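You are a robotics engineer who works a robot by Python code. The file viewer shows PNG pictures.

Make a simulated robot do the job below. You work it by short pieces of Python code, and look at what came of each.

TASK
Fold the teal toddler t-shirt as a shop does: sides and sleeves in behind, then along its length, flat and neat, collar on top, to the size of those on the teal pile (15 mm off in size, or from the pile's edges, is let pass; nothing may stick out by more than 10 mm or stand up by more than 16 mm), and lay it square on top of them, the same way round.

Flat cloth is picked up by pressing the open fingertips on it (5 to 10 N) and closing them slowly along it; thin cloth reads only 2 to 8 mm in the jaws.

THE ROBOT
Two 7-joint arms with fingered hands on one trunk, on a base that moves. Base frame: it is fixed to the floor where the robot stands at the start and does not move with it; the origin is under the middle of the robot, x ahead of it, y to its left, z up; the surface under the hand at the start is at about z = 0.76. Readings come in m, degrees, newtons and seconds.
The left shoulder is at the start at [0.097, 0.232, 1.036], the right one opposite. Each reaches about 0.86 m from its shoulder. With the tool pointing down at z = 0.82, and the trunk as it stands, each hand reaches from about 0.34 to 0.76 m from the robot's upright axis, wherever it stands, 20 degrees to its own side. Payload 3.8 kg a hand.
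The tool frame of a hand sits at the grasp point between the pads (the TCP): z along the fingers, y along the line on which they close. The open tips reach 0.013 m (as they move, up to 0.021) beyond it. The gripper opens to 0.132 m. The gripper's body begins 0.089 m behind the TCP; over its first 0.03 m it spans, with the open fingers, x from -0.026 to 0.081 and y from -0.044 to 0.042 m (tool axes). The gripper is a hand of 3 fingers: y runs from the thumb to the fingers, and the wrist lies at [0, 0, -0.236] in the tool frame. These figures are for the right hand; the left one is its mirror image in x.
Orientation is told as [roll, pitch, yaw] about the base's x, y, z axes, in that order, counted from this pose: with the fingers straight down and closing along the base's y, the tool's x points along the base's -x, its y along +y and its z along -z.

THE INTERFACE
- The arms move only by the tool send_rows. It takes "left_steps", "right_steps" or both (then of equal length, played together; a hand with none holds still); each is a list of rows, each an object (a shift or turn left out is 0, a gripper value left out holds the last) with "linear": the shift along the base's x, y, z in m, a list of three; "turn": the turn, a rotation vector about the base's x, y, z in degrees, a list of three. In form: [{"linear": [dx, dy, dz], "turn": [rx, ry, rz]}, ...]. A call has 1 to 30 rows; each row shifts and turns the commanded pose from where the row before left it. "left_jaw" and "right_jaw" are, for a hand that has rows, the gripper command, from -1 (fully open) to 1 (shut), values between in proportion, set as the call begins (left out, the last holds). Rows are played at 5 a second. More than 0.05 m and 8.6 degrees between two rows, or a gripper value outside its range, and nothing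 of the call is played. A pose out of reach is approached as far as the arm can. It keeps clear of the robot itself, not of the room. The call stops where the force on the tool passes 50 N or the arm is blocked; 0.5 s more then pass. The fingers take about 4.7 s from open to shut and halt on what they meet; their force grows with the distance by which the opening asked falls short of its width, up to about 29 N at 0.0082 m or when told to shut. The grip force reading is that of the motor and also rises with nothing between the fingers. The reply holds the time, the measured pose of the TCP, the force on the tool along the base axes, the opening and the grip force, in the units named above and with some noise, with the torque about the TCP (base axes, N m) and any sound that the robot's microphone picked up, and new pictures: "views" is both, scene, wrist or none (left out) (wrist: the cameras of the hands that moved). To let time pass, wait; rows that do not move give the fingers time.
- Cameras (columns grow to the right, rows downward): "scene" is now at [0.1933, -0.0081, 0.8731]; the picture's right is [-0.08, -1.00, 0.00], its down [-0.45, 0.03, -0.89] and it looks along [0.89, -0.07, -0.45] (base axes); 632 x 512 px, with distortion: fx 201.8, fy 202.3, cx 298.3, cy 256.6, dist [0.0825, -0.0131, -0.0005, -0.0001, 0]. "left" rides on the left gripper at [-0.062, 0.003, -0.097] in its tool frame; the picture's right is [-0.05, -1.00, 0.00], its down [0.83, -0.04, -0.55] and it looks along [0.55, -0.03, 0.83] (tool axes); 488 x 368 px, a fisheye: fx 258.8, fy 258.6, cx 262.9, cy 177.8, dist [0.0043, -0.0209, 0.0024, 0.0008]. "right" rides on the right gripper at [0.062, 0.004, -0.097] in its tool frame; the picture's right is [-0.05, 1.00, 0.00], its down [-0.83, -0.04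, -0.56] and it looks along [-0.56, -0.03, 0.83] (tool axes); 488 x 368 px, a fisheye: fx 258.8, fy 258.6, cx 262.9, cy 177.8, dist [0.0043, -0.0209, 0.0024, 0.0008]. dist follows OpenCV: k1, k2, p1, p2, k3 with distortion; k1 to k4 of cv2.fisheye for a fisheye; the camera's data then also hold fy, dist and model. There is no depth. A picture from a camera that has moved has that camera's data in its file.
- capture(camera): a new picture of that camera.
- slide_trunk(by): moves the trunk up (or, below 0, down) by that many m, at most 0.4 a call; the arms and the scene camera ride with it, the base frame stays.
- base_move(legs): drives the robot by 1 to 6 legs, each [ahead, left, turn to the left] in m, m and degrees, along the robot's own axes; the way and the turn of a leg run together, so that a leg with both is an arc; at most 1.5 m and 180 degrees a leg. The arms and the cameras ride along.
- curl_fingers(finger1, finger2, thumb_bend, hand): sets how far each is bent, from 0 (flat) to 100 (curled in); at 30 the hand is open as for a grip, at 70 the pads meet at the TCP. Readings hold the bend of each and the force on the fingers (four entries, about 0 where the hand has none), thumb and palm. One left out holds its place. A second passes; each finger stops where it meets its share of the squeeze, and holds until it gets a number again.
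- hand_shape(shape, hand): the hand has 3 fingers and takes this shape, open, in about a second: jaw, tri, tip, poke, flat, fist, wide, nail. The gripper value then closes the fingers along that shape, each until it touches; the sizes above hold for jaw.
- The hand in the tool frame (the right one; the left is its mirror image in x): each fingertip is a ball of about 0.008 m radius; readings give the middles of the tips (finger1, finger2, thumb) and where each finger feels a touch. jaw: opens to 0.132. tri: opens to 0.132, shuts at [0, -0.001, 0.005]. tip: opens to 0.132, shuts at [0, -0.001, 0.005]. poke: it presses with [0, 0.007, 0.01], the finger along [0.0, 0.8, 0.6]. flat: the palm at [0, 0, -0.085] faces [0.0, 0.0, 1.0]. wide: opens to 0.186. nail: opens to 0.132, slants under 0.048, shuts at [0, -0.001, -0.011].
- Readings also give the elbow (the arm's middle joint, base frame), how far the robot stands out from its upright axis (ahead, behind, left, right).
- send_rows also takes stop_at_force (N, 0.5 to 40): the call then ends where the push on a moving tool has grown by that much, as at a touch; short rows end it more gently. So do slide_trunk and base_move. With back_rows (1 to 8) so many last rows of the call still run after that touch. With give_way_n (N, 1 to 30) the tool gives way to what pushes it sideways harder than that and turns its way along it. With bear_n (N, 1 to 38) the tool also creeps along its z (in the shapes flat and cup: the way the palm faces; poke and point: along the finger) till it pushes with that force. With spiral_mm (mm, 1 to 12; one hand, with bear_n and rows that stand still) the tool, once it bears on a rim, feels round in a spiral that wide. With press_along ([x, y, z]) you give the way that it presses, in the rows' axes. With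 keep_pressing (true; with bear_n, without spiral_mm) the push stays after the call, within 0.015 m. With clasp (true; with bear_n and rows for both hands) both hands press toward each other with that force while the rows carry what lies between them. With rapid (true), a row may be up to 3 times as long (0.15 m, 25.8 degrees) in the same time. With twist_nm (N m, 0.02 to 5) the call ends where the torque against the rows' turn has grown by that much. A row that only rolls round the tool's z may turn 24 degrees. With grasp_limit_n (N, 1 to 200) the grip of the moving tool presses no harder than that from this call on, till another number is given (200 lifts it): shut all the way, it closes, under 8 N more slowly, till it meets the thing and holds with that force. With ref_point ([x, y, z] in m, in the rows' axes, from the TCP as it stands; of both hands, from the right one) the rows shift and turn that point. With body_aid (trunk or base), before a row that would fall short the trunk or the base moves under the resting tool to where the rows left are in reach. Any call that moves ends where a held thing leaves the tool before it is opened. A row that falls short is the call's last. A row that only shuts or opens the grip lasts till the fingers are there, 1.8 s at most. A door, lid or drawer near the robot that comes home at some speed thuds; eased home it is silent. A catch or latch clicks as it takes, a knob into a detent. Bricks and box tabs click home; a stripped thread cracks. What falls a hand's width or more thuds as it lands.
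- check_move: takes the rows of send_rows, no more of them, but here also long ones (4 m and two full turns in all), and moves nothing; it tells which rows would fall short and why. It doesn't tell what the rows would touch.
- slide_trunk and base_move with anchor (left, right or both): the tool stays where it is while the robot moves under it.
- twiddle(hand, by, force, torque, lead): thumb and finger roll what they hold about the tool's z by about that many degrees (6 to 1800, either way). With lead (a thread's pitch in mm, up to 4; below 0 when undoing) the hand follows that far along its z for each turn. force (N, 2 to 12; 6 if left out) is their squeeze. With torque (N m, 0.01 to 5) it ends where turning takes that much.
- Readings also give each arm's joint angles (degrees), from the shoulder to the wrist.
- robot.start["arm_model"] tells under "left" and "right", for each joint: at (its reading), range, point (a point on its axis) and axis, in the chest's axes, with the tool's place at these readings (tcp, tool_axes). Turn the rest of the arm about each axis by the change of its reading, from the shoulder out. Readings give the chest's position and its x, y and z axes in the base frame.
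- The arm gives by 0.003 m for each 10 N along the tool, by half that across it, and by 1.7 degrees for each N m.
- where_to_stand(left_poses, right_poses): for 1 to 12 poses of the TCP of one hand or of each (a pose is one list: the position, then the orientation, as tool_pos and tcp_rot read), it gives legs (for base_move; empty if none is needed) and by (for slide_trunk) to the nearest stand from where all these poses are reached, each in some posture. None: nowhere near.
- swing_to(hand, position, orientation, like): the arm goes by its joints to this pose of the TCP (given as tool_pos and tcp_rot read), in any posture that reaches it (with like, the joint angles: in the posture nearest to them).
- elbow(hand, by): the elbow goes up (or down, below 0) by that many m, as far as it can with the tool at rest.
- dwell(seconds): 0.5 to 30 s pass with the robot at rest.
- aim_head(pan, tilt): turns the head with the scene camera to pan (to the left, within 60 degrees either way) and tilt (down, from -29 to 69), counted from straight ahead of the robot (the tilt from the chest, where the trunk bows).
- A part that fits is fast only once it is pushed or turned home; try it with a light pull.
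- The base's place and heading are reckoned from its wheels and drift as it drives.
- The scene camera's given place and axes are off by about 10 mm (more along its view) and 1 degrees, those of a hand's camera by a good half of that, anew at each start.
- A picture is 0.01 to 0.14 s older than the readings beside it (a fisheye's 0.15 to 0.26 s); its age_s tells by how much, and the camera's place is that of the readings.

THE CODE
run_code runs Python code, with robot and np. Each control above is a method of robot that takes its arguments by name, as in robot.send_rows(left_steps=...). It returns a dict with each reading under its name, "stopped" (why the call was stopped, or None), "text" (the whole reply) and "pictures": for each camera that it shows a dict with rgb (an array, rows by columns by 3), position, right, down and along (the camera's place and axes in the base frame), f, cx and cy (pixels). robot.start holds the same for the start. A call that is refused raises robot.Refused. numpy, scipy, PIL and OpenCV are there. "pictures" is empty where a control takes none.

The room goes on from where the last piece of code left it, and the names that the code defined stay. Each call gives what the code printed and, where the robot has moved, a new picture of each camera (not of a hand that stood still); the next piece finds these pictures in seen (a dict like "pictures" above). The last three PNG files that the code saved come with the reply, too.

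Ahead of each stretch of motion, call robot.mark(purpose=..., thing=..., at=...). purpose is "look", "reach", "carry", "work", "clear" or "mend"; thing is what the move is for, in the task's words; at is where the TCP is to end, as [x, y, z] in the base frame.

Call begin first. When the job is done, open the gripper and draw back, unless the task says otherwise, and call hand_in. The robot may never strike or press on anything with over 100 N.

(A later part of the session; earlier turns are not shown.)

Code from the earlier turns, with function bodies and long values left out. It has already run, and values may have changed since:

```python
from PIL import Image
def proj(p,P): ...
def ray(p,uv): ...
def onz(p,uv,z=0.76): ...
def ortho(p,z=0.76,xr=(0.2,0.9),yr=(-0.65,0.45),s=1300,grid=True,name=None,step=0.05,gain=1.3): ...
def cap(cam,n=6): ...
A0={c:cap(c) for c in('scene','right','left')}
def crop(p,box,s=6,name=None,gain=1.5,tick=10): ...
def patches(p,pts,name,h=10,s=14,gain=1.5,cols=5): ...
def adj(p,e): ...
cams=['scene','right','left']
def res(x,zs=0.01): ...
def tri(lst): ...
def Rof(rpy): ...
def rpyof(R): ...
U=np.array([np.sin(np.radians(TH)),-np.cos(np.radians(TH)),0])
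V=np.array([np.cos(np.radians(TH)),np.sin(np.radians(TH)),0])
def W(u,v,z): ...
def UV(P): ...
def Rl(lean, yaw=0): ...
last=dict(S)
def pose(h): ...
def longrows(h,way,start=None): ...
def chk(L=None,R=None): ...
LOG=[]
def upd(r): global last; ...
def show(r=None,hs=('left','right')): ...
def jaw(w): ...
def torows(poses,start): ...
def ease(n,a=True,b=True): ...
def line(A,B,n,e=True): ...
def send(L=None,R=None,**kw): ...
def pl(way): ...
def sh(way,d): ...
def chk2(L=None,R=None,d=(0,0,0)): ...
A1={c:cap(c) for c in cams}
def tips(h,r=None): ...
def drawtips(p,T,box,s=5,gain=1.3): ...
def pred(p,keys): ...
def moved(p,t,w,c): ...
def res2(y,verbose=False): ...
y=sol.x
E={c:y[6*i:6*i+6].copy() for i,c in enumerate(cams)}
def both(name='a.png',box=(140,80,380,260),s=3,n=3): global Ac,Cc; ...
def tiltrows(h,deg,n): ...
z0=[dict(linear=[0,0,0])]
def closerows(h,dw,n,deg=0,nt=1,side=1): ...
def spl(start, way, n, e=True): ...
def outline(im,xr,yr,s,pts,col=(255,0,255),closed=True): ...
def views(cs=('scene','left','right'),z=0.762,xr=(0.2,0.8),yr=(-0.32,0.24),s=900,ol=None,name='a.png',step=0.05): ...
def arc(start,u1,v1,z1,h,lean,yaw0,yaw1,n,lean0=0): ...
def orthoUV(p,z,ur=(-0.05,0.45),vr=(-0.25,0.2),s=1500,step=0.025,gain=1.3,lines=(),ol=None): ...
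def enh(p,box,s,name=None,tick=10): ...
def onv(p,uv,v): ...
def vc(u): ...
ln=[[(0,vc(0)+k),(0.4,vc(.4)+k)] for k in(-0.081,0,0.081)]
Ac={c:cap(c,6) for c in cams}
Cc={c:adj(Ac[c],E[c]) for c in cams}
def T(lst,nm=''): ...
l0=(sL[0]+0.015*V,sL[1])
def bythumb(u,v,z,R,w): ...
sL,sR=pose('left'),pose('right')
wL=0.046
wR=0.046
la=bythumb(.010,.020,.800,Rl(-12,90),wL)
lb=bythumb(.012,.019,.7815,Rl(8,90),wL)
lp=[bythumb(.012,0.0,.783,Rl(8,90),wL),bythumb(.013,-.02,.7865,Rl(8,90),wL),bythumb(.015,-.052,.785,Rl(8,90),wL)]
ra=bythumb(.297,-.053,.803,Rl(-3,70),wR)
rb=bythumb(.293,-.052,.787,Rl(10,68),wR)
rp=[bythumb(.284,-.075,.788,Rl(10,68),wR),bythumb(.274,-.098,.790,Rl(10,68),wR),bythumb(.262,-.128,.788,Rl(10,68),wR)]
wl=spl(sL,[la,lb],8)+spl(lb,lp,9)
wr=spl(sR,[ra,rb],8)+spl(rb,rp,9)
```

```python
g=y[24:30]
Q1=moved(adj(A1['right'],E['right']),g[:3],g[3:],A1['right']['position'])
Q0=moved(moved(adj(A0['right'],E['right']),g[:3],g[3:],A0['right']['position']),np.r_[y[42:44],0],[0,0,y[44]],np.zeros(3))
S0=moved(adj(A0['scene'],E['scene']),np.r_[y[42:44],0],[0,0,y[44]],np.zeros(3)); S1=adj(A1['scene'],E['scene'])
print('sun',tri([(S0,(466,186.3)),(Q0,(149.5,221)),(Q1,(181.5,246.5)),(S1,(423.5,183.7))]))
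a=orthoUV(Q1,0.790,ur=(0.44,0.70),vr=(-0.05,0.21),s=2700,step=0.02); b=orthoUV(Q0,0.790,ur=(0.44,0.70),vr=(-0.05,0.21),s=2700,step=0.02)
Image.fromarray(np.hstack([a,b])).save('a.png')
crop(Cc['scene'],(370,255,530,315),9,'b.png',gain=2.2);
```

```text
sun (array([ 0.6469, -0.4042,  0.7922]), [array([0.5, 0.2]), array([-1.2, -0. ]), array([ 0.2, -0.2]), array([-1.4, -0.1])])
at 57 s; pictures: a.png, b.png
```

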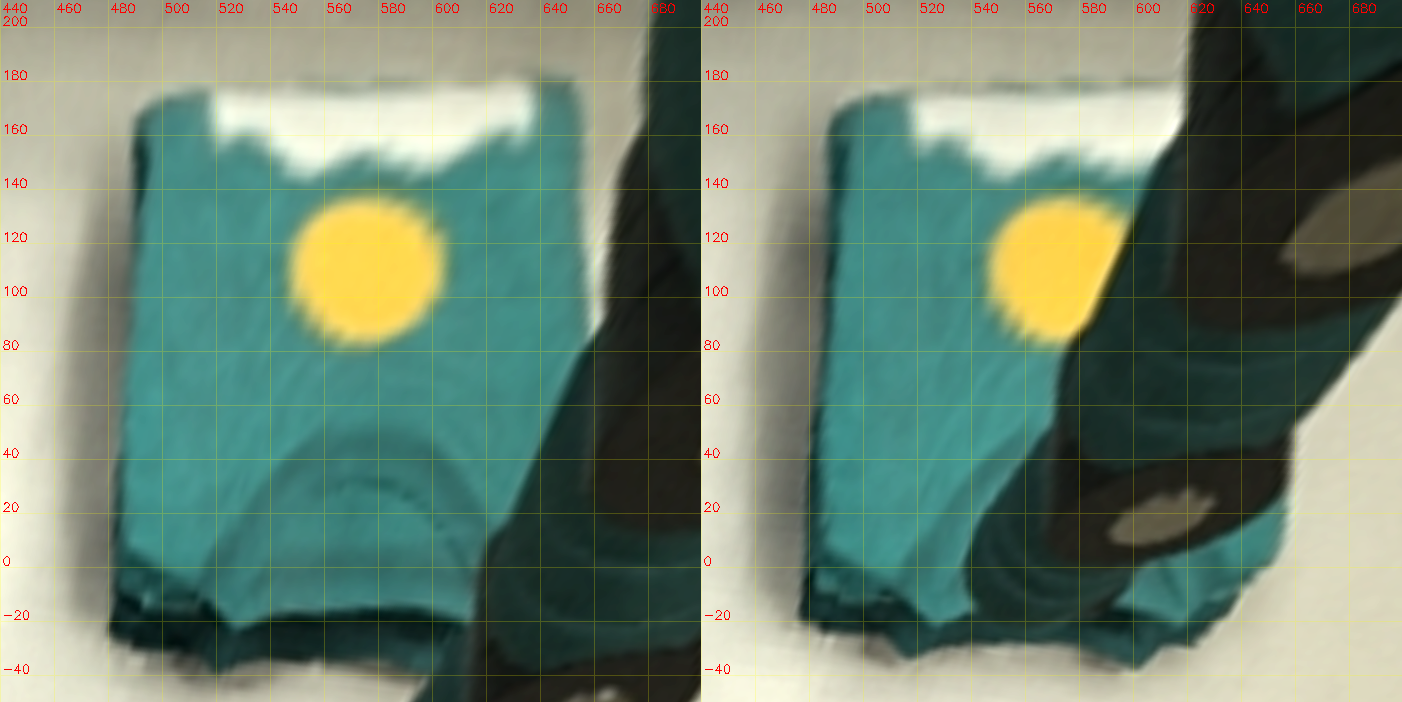

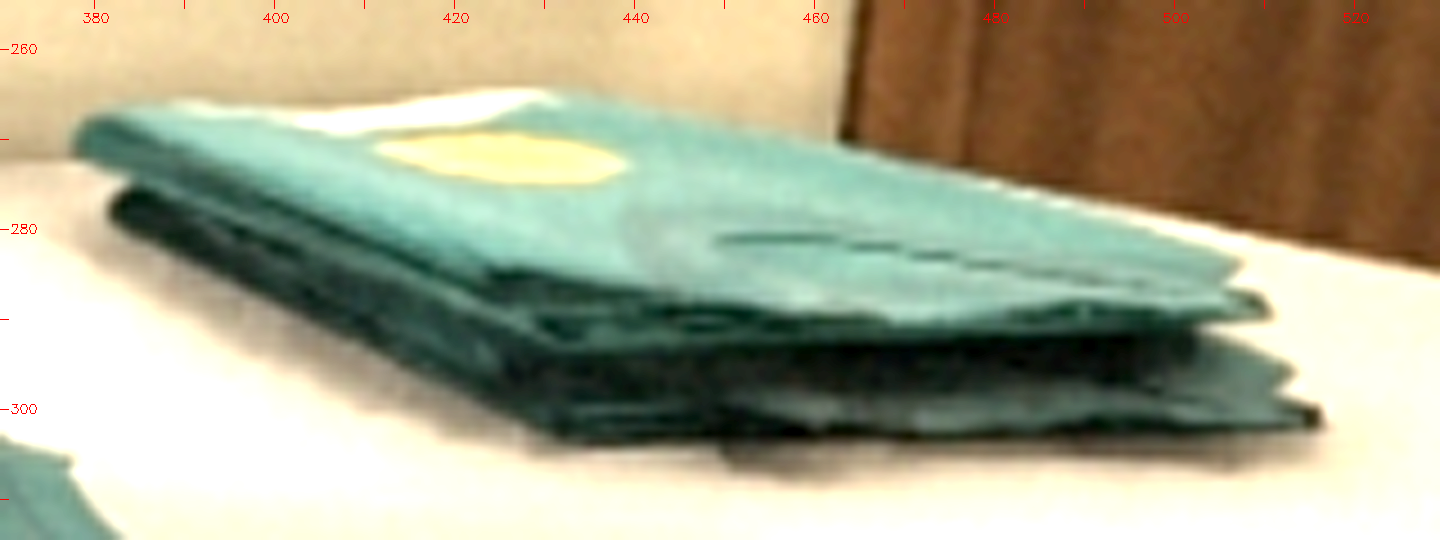

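```python
Ac={c:cap(c,10) for c in cams}; Cc={c:adj(Ac[c],E[c]) for c in cams}
enh(Ac['left'],(220,90,400,330),5,'a.png'); enh(Ac['scene'],(70,290,300,360),6,'b.png'); enh(Ac['right'],(120,230,350,360),5,'c.png');
```

```text
at 57 s; pictures: a.png, b.png, c.png
```

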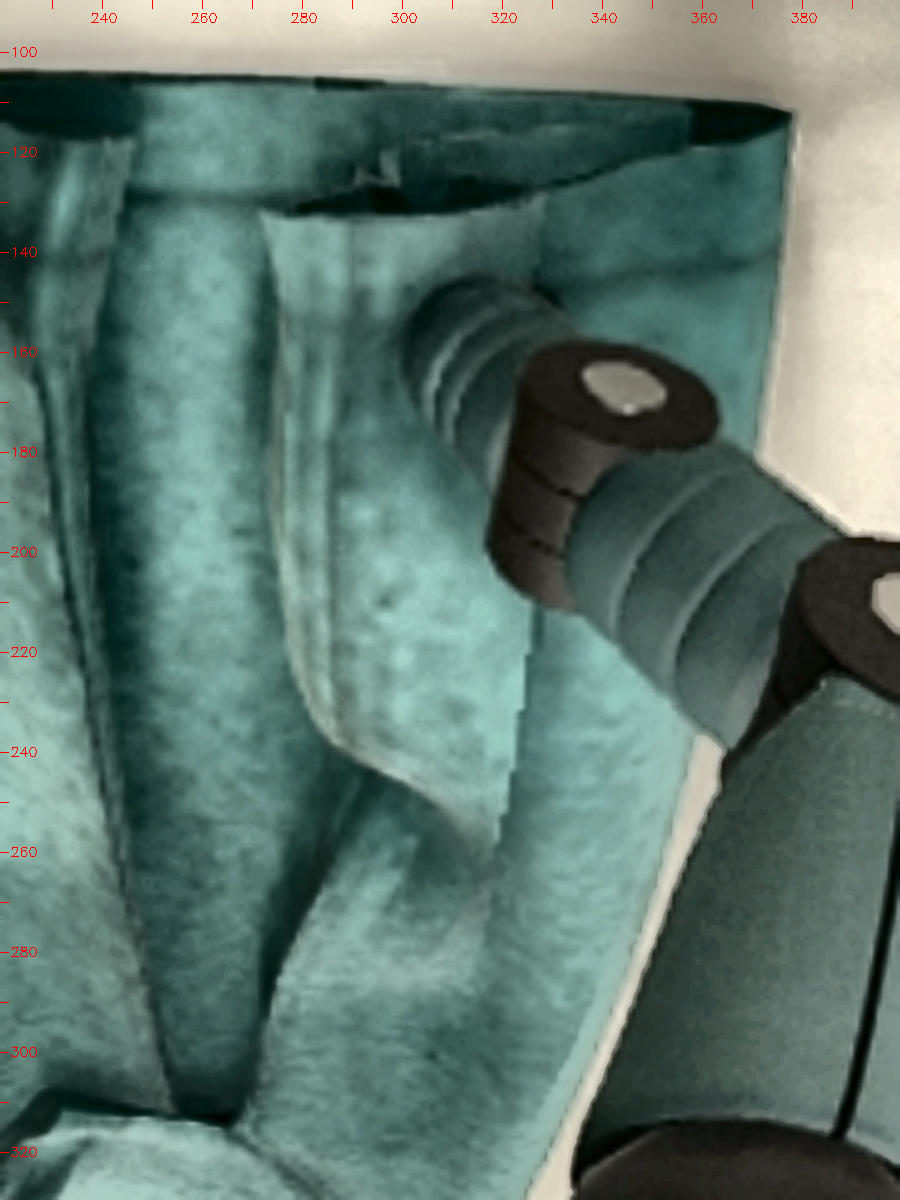

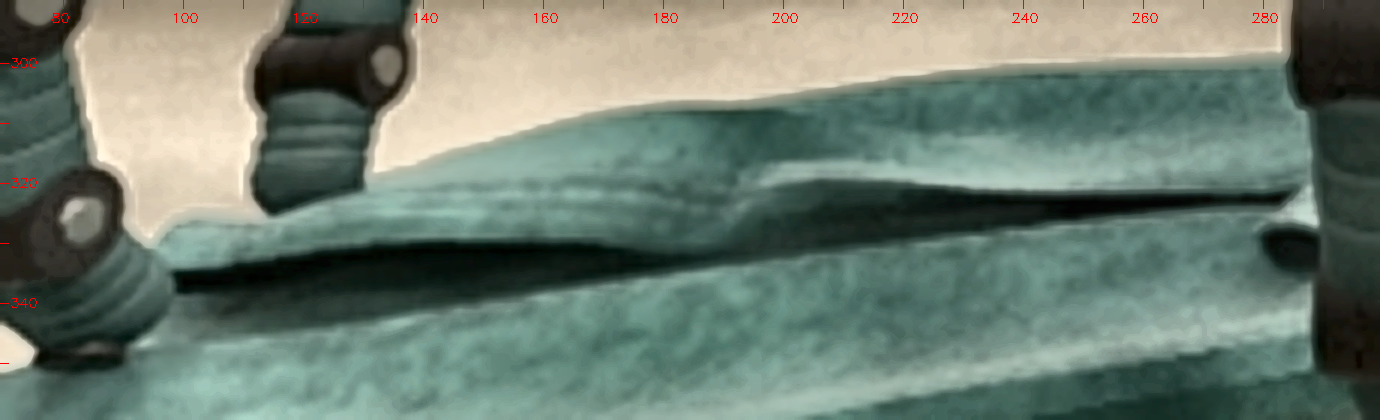

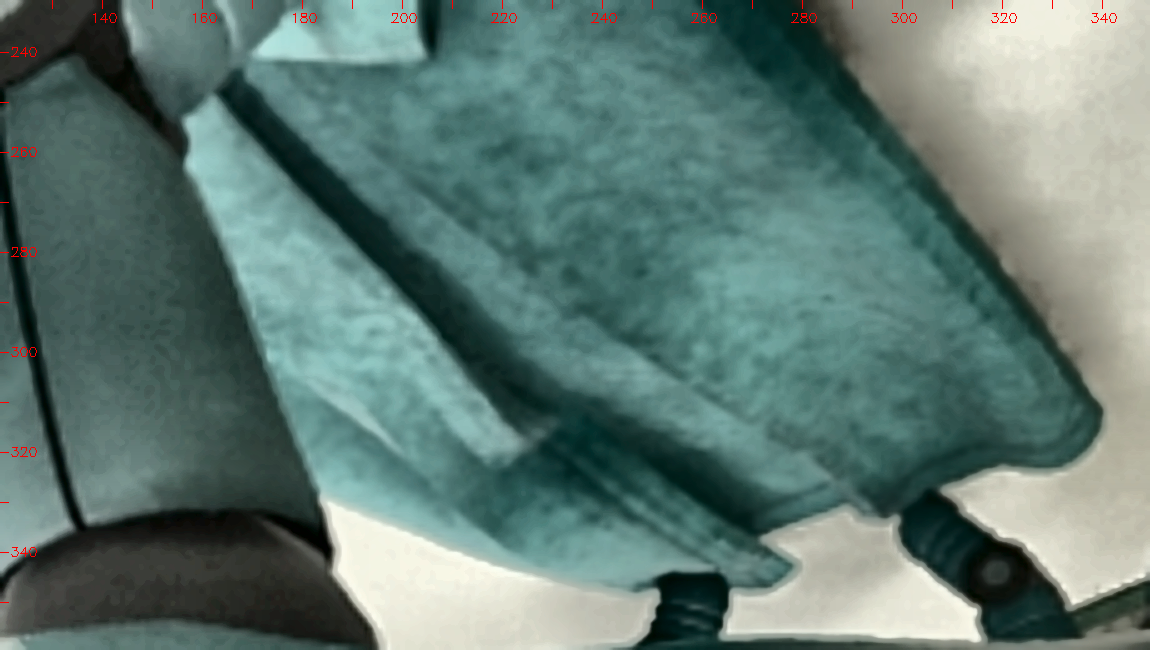

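```python
sL,sR=pose('left'),pose('right')
l1=(W(.024,-.085,.802),Rl(4,90)); l2=(W(.036,-.0865,.797),Rl(1,90)); l3=(W(.036,-.0865,.782),Rl(1,90))
r1=(W(.275,-.135,.812),Rl(6,75)); r2=(W(.332,-.075,.803),Rl(0,90)); r3=(W(.333,-.073,.785),Rl(0,90))
wl=spl(sL,[l1,l2,l3],10); wr=spl(sR,[r1,r2,r3],10)
chk2(wl,wr)
robot.mark(purpose='mend',thing='side flaps of the teal t-shirt, spread to the width of the pile',at=[float(a) for a in r3[0]])
send(wl,wr,left_jaw=jaw(0.038),right_jaw=jaw(0.062)); show()
r=upd(robot.send_rows(left_steps=z0*4,right_steps=z0*4,bear_n=2.5)); show(); print(r['left_wrist_torque'],r['right_wrist_torque'])
def look(z=0.767,box=(0,40,488,340)):
    both('b.png',box=box,s=1.7,n=4)
    Image.fromarray(np.vstack([orthoUV(Cc[c],z,vr=(-0.2,0.075),s=2400,ur=(-0.05,0.45),lines=ln) for c in('left','right')])).save('a.png')
ln=[[(0,-0.068+k),(0.4,-0.06+k)] for k in(-0.084,0,0.084)]
look()
```

```text
every row is in reach
t 59.4 stopped None
left [0.4094, 0.1171, 0.7816] uv [ 0.0358 -0.0869] [1.4, 0.0, 94.9] F [0.6, 0.2, 0.1] w 0.0375 g 0.1 
   ff [0.0, 0.0, 0.0, 0.1, 0.1, 0.0] tips [[-0.0123, 0.0279, 0.006], [0.0118, 0.0271, 0.005], [0.0004, -0.0277, 0.0042]] 
   q [125.3, 72.6, -95.9, 123.1, -83.0, 72.9, 80.1] elb [0.3159, 0.386, 1.103]
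right [0.4481, -0.178, 0.7849] uv [ 0.3331 -0.073 ] [0.1, 0.5, 94.9] F [-0.3, 0.3, 0.4] w 0.0612 g 0.1 
   ff [0.1, 0.1, 0.0, 0.0, 0.0, 0.0] tips [[0.0118, 0.0385, 0.0049], [-0.0126, 0.0381, 0.0057], [0.0006, -0.04, 0.0043]] 
   q [106.6, 61.5, -69.3, 113.3, 89.4, -90.2, -109.0] elb [0.3471, -0.4569, 1.0231]
t 60.6 stopped None
left [0.4092, 0.1161, 0.7786] uv [ 0.0367 -0.0872] [1.4, 0.0, 94.9] F [0.5, 0.5, 0.9] w 0.0375 g 0.1 
   ff [0.1, 0.0, 0.0, 0.0, 0.0, 0.0] tips [[-0.0123, 0.0279, 0.006], [0.0118, 0.0271, 0.005], [0.0004, -0.0277, 0.0042]] 
   q [125.0, 72.4, -96.0, 123.1, -83.4, 72.7, 80.3] elb [0.3169, 0.386, 1.102]
right [0.4487, -0.1781, 0.7818] uv [ 0.3332 -0.0724] [0.1, 0.5, 94.9] F [-0.2, -0.2, 0.3] w 0.0612 g 0.0 
   ff [0.0, 0.0, 0.0, 0.0, 0.0, 0.0] tips [[0.0118, 0.0385, 0.0049], [-0.0125, 0.0393, 0.0057], [0.0006, -0.04, 0.0043]] 
   q [106.4, 61.4, -69.4, 113.1, 89.0, -90.0, -109.1] elb [0.347, -0.4572, 1.0211]
[-0.05, 0.05, 0.0] [0.04, -0.03, 0.0]
at 61 s; pictures: scene, right, left, b.png, a.png
```

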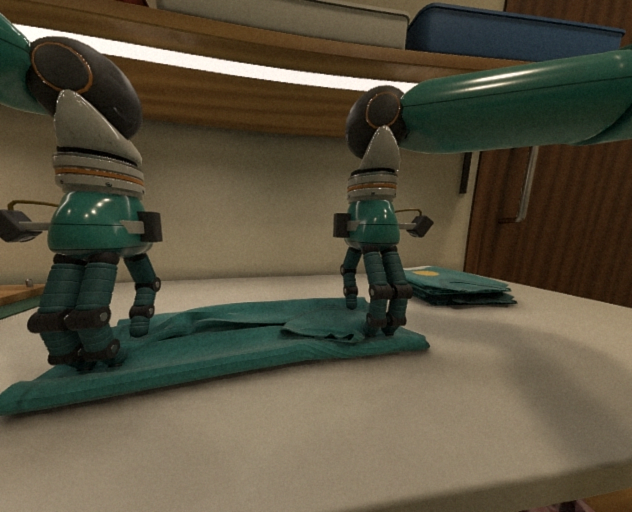

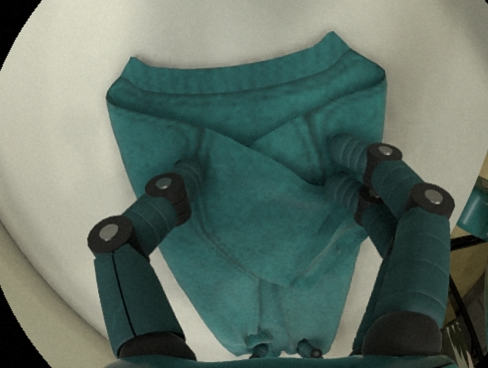

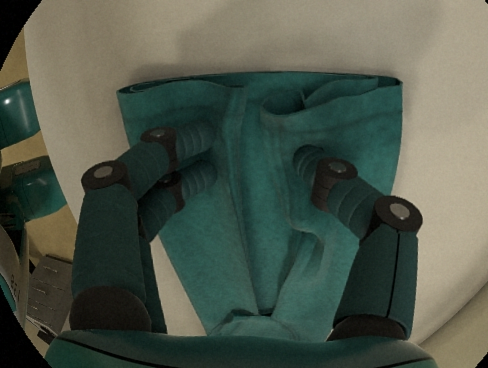

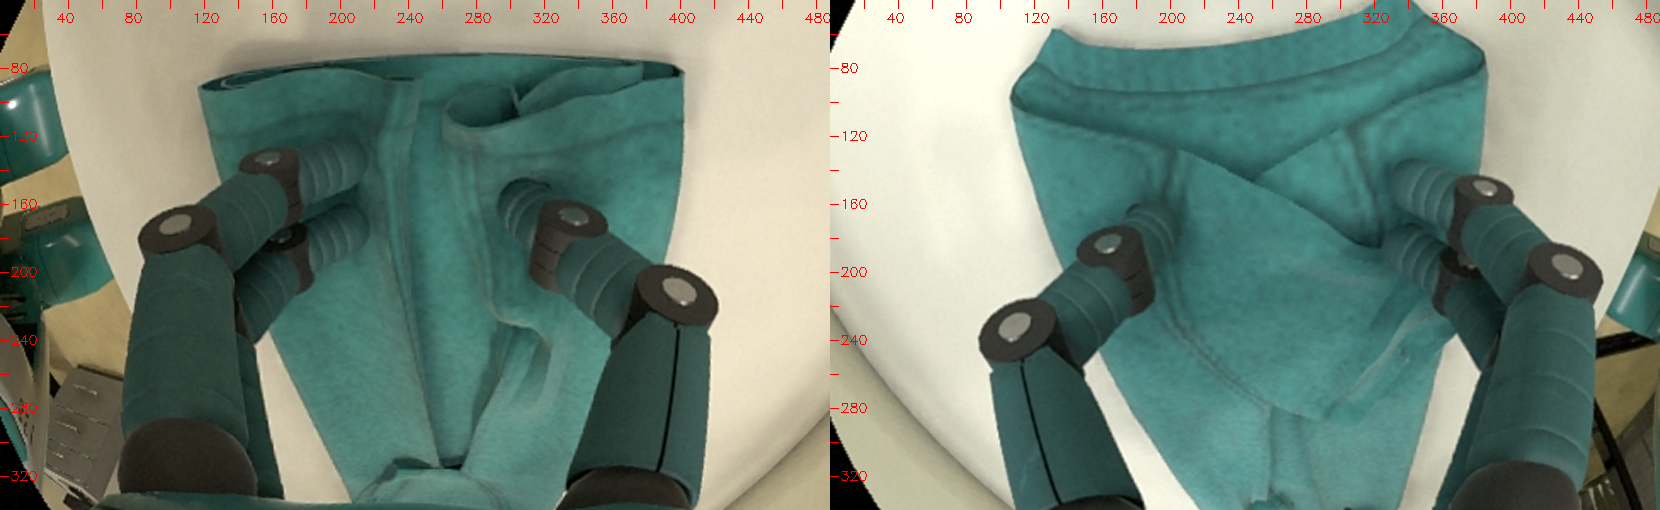

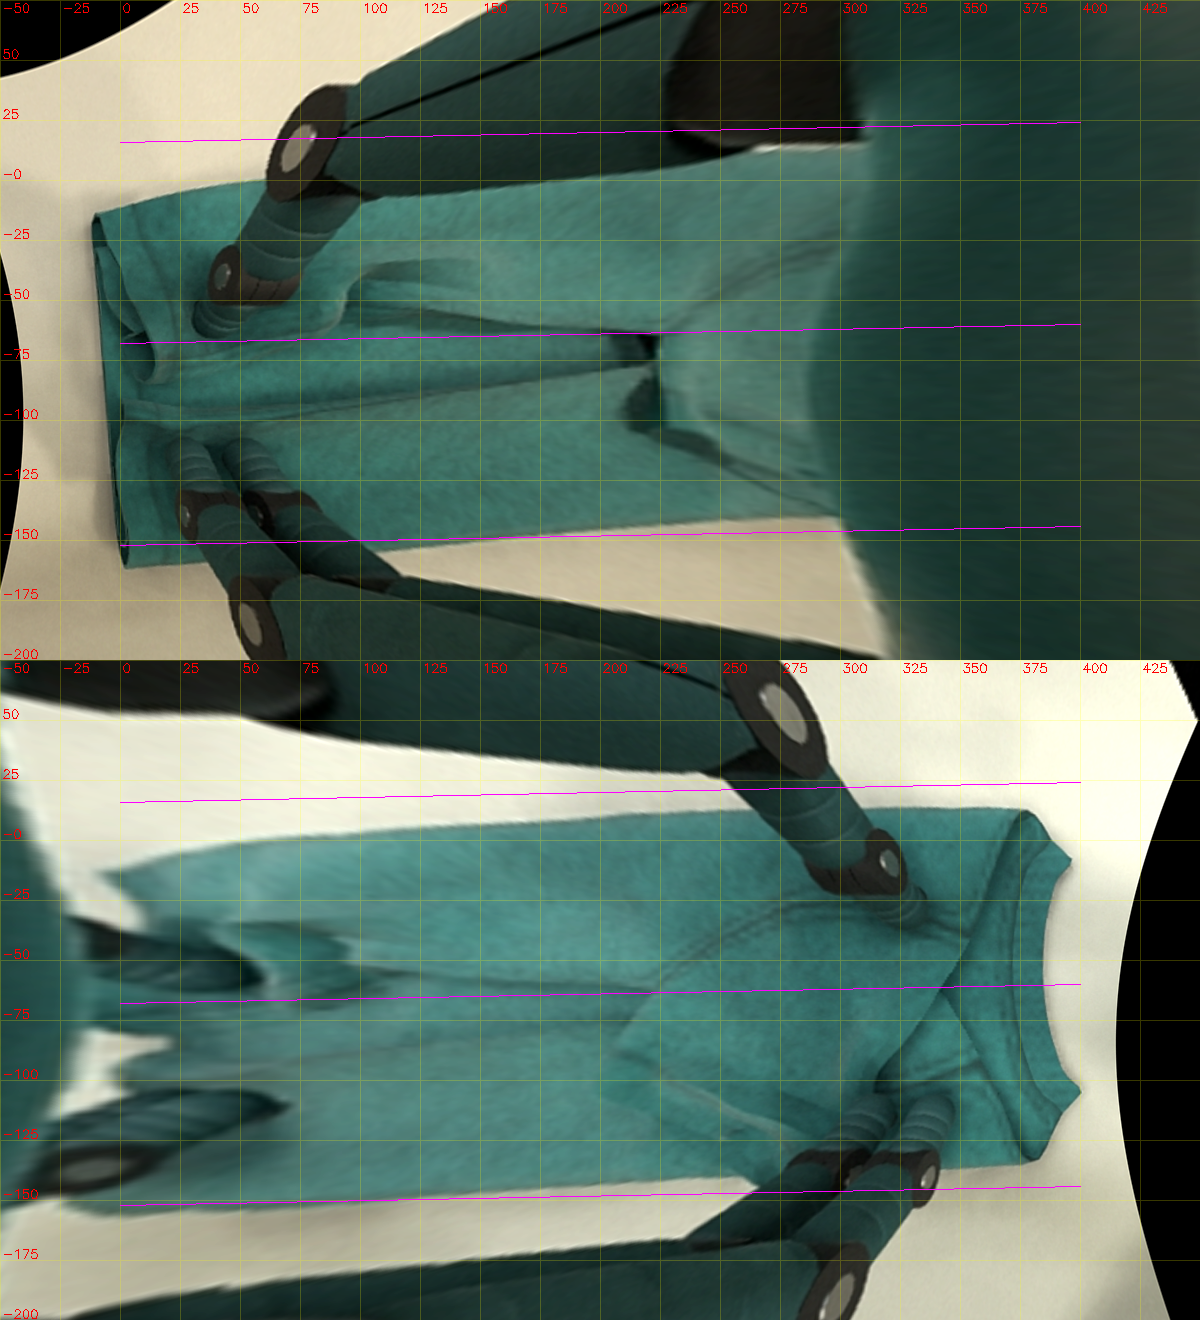

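```python
sL,sR=pose('left'),pose('right')
a=(np.r_[sL[0][:2],0.7778],sL[1]); b=(np.r_[sR[0][:2],0.779],sR[1])
send([a],[b])
gl=(np.r_[(sL[0]+0.011*V-0.002*U)[:2],0.7778],sL[1]); gr=(np.r_[(sR[0]+0.004*V)[:2],0.779],sR[1])
send(line(pose('left'),gl,4,False),line(pose('right'),gr,4,False),left_jaw=jaw(0.060),right_jaw=jaw(0.083)); show()
look()
```

```text
t 62.4 stopped None
left [0.4198, 0.1188, 0.7778] uv [ 0.0349 -0.0764] [1.4, 0.0, 94.9] F [-0.1, -0.1, 0.4] w 0.0442 g 5.5 
   ff [0.0, 0.0, 0.0, 0.0, 0.0, 0.0] tips [[-0.0119, 0.0297, 0.0033], [0.0119, 0.0281, 0.0051], [0.0002, -0.0295, 0.0042]] 
   q [124.5, 72.1, -95.8, 120.9, -83.1, 72.9, 78.3] elb [0.3181, 0.3849, 1.1002]
right [0.452, -0.1776, 0.7785] uv [ 0.333  -0.0691] [0.1, 0.5, 94.9] F [-0.4, 0.0, 0.5] w 0.0805 g 0.1 
   ff [0.0, 0.0, 0.0, 0.1, 0.0, 0.0] tips [[0.0118, 0.0488, 0.0044], [-0.0117, 0.0489, 0.0054], [0.0003, -0.0497, 0.004]] 
   q [106.1, 61.0, -69.6, 112.3, 88.6, -89.8, -109.6] elb [0.3481, -0.456, 1.0192]
at 63 s; pictures: scene, right, left, b.png, a.png
```

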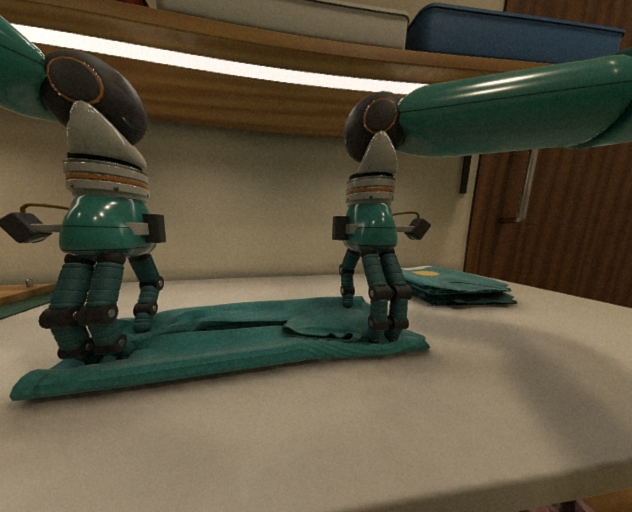

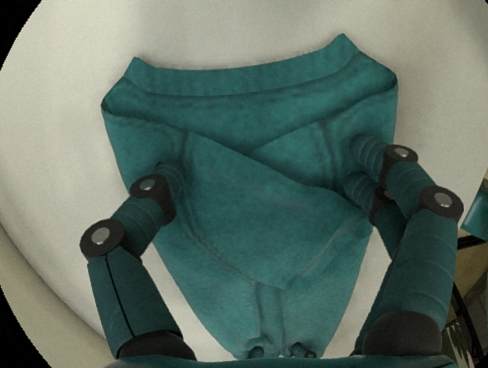

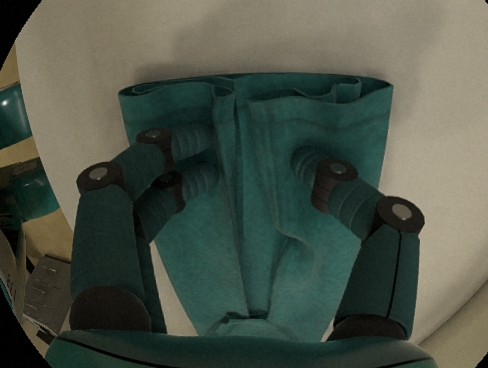

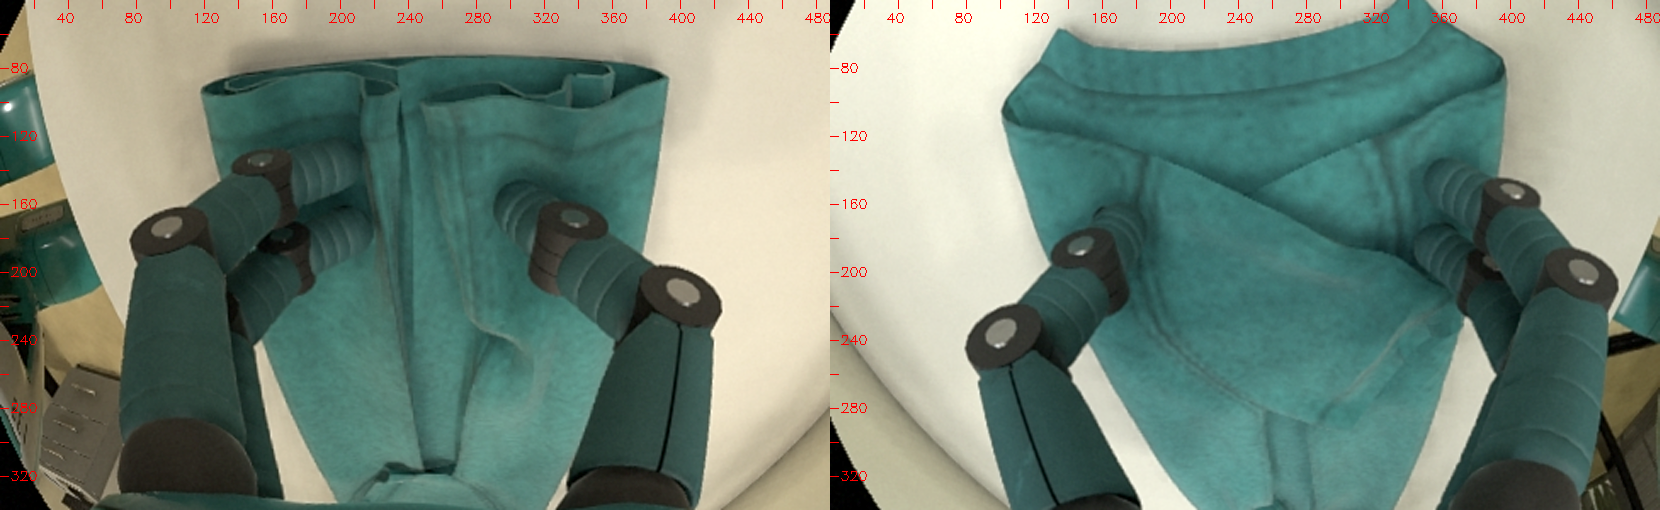

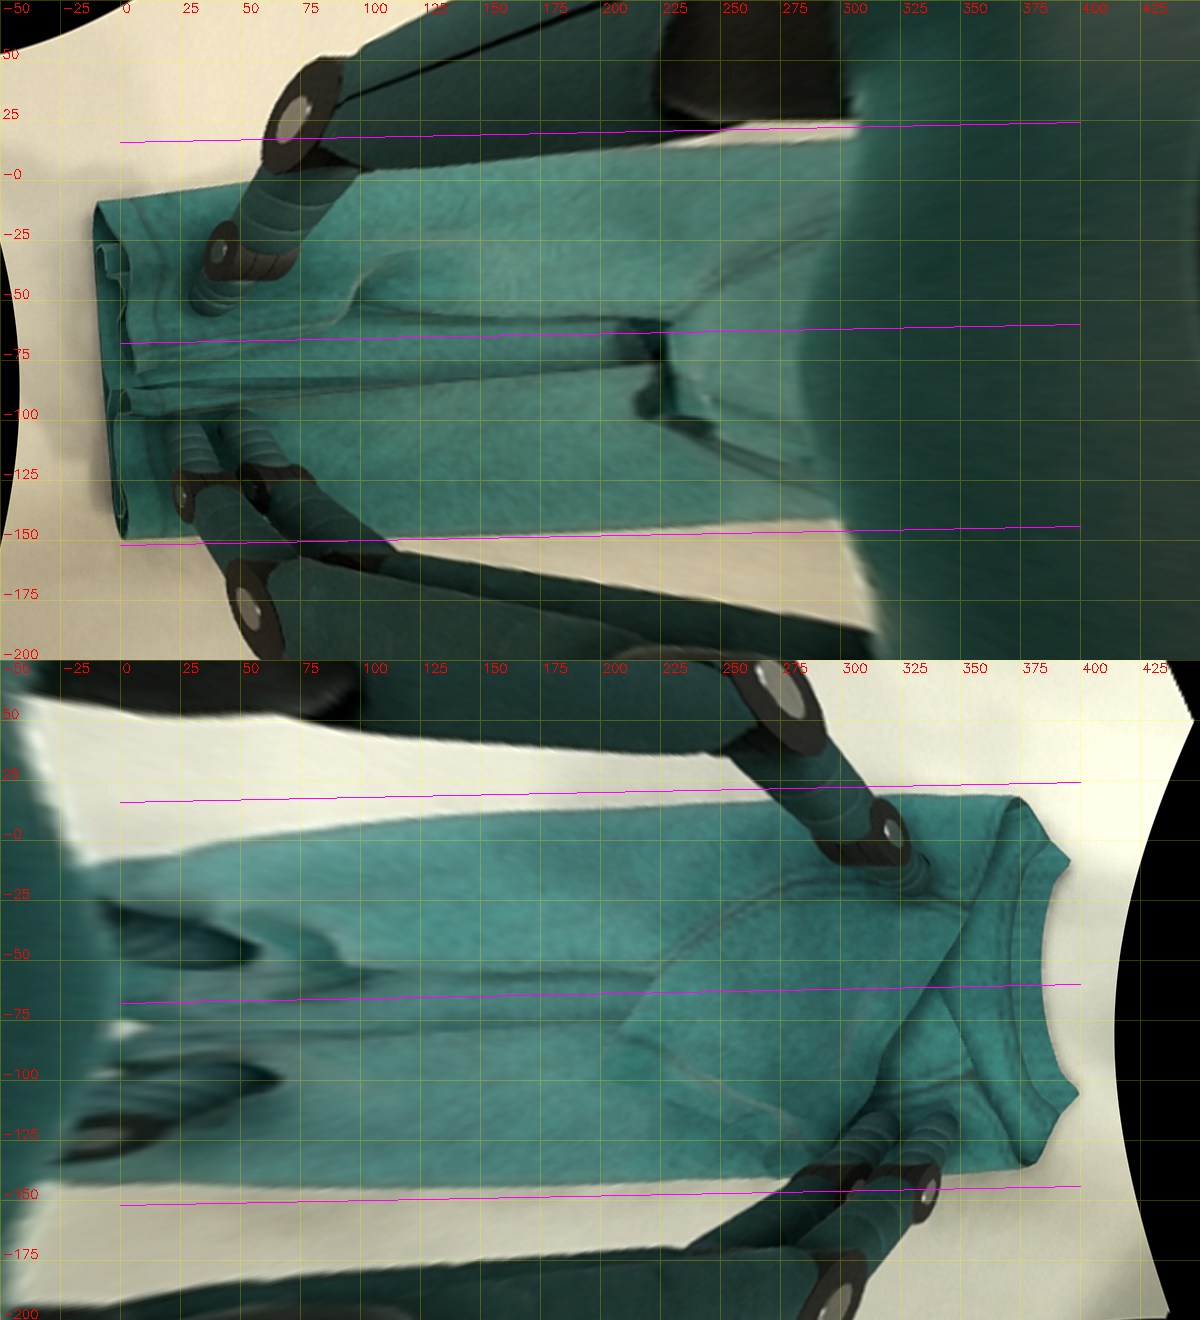

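```python
sL,sR=pose('left'),pose('right')
gl=(np.r_[sL[0][:2],0.779],Rl(3.5,90)); gr=(np.r_[(sR[0]+0.0035*V)[:2],0.7785],sR[1])
send(line(sL,gl,5,False),line(sR,gr,5,False),left_jaw=jaw(0.060),right_jaw=jaw(0.106)); show(); print(last['left_wrist_torque'],last['right_wrist_torque'])
look()
```

```text
t 63.9 stopped None
left [0.4198, 0.1186, 0.7787] uv [ 0.0351 -0.0764] [3.2, 0.2, 94.8] F [0.2, 0.2, 0.4] w 0.0357 g 0.5 
   ff [0.1, 0.0, 0.1, 0.1, 0.1, 0.0] tips [[-0.0116, 0.0265, 0.0044], [0.0121, 0.0234, 0.0056], [0.0004, -0.0278, 0.0044]] 
   q [124.3, 71.8, -95.4, 119.3, -80.9, 73.5, 76.4] elb [0.3189, 0.3841, 1.0991]
right [0.4555, -0.1768, 0.7784] uv [ 0.3325 -0.0656] [0.1, 0.5, 94.9] F [-0.5, 0.2, 0.3] w 0.1042 g 0.1 
   ff [0.1, 0.1, 0.0, 0.1, 0.1, 0.1] tips [[0.0119, 0.0611, 0.0061], [-0.0124, 0.0611, 0.0047], [0.0002, -0.0623, 0.004]] 
   q [106.2, 60.7, -69.6, 111.4, 88.6, -89.9, -110.2] elb [0.349, -0.4539, 1.019]
[-0.03, 0.04, 0.0] [-0.04, -0.06, 0.0]
at 64 s; pictures: scene, right, left, b.png, a.png
```

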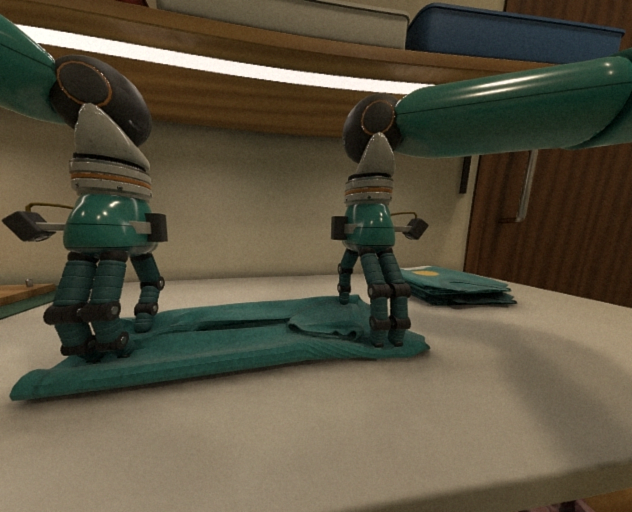

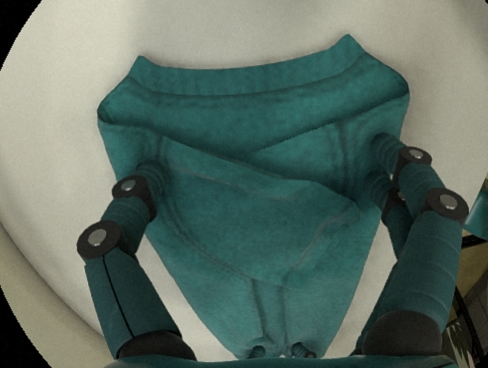

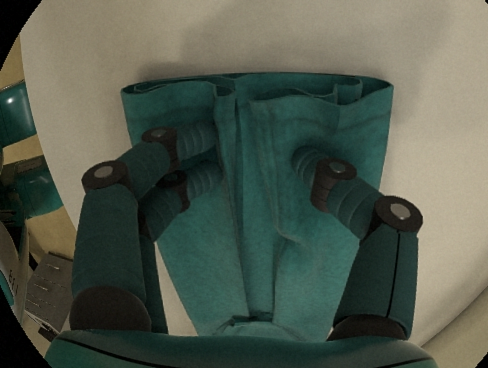

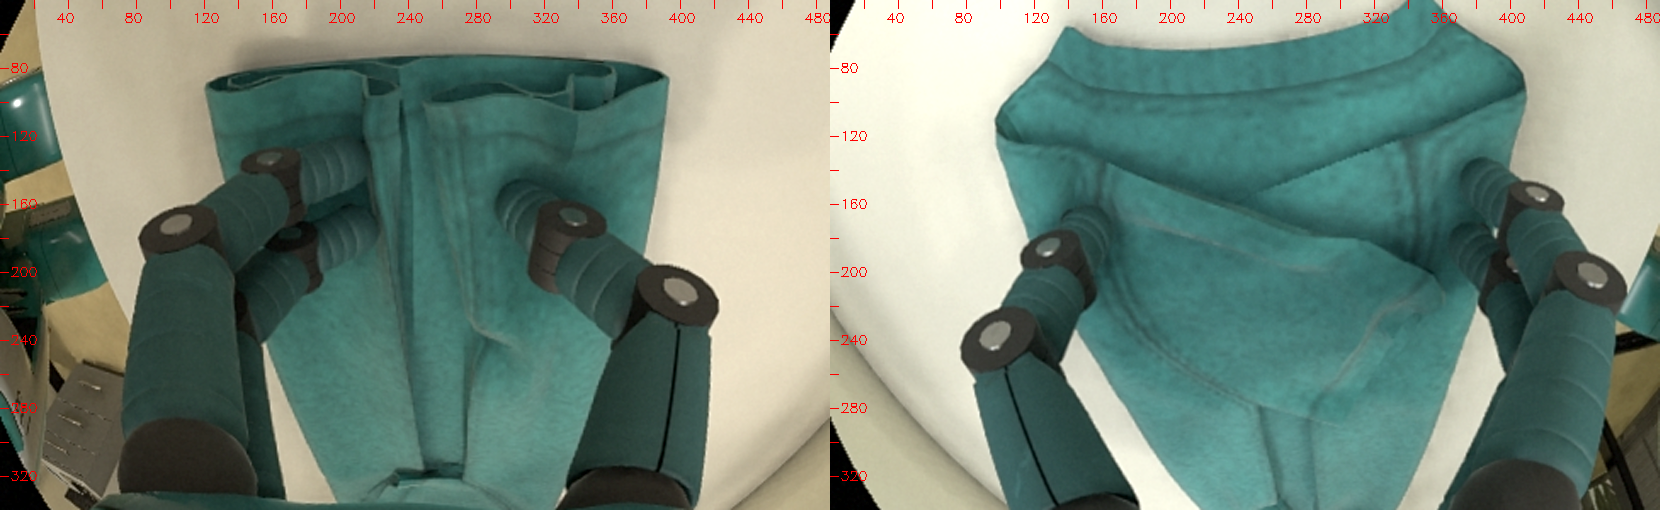

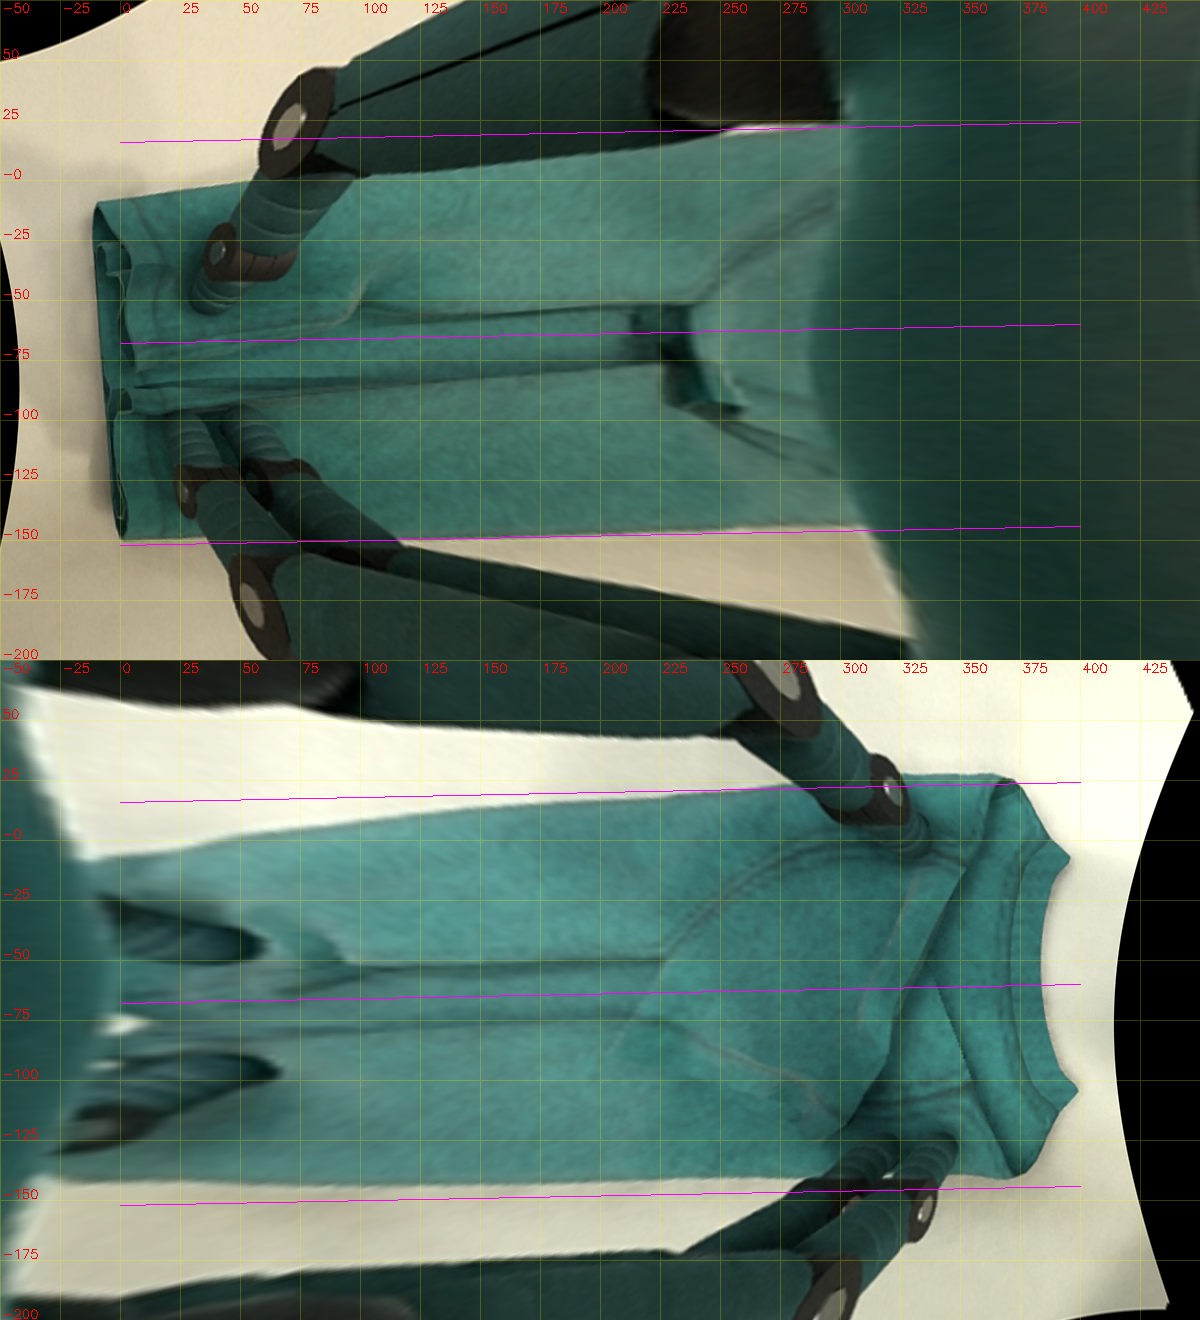

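```python
for r in LOG[-3:]:
    print('\n'.join(l for l in r['text'].split('\n') if not l.startswith('right') and not l.startswith('chest'))); print('--')
```

```text
time_s: 61.2
left_tool_pos: [0.4094, 0.1166, 0.7781]
left_tcp_rot: [1.3, 0.0, 94.9]
left_contact_force: [0.4, 0.5, 1.8]
left_wrist_torque: [-0.06, 0.02, 0.0]
left_grip_width: 0.0375
left_grip_force: 0.0
left_shape: jaw
left_bend: [59.0, 59.0, 58.0]
left_finger forces: [0.0, 0.0, 0.0, 0.1, 0.1, 0.0]
left_fingertips: [[-0.0123, 0.0279, 0.006], [0.0118, 0.0271, 0.005], [0.0004, -0.0277, 0.0042]]
left_joint angles: [124.9, 72.4, -96.0, 123.1, -83.6, 72.6, 80.3]
left_elbow: [0.3169, 0.386, 1.102]
left joints allow a turn about the tool's z of: [250.0, -90.0]
trunk travel left (down, up): [-0.324, 0.158]
robot x, y, heading: [-0.0268, -0.047, -0.0]
stands out: [0.54, 0.28, 0.51, 0.47]
head pan, tilt: [-4.4, 8.0]
--
time_s: 62.4
left_tool_pos: [0.4198, 0.1188, 0.7778]
left_tcp_rot: [1.4, 0.0, 94.9]
left_contact_force: [-0.1, -0.1, 0.4]
left_wrist_torque: [-0.01, 0.02, 0.0]
left_grip_width: 0.0442
left_grip_force: 5.5
left_shape: jaw
left_bend: [57.0, 58.0, 56.0]
left_finger forces: [0.0, 0.0, 0.0, 0.0, 0.0, 0.0]
left_fingertips: [[-0.0119, 0.0297, 0.0033], [0.0119, 0.0281, 0.0051], [0.0002, -0.0295, 0.0042]]
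left_joint angles: [124.5, 72.1, -95.8, 120.9, -83.1, 72.9, 78.3]
left_elbow: [0.3181, 0.3849, 1.1002]
left joints allow a turn about the tool's z of: [250.0, -90.0]
trunk travel left (down, up): [-0.324, 0.158]
robot x, y, heading: [-0.0268, -0.047, -0.0]
stands out: [0.55, 0.28, 0.5, 0.46]
head pan, tilt: [-4.4, 8.0]
--
time_s: 63.9
left_tool_pos: [0.4198, 0.1186, 0.7787]
left_tcp_rot: [3.2, 0.2, 94.8]
left_contact_force: [0.2, 0.2, 0.4]
left_wrist_torque: [-0.03, 0.04, 0.0]
left_grip_width: 0.0357
left_grip_force: 0.5
left_shape: jaw
left_bend: [59.0, 61.0, 58.0]
left_finger forces: [0.1, 0.0, 0.1, 0.1, 0.1, 0.0]
left_fingertips: [[-0.0116, 0.0265, 0.0044], [0.0121, 0.0234, 0.0056], [0.0004, -0.0278, 0.0044]]
left_joint angles: [124.3, 71.8, -95.4, 119.3, -80.9, 73.5, 76.4]
left_elbow: [0.3189, 0.3841, 1.0991]
left joints allow a turn about the tool's z of: [250.0, -100.0]
trunk travel left (down, up): [-0.324, 0.158]
robot x, y, heading: [-0.0268, -0.047, -0.0]
stands out: [0.56, 0.28, 0.5, 0.46]
head pan, tilt: [-4.4, 8.0]
--
at 64 s; pictures: none, as the robot has not moved
```

```python
sL=pose('left')
gl=(sL[0]+0.005*V,sL[1])
r=send(line(sL,gl,2,False),None,left_jaw=jaw(0.082),grasp_limit_n=200); show(None,['left'])
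look()
```

```text
t 64.8 stopped None
left [0.425, 0.1192, 0.7791] uv [ 0.035  -0.0712] [3.2, 0.3, 94.8] F [-0.2, -0.2, 0.8] w 0.0805 g 0.2 
   ff [0.0, 0.0, 0.1, 0.0, 0.1, 0.0] tips [[-0.0116, 0.0486, 0.0062], [0.012, 0.0481, 0.0065], [0.0, -0.0523, 0.0037]] 
   q [124.1, 71.6, -95.3, 118.2, -80.6, 73.7, 75.4] elb [0.3199, 0.383, 1.098]
at 65 s; pictures: scene, left, b.png, a.png
```

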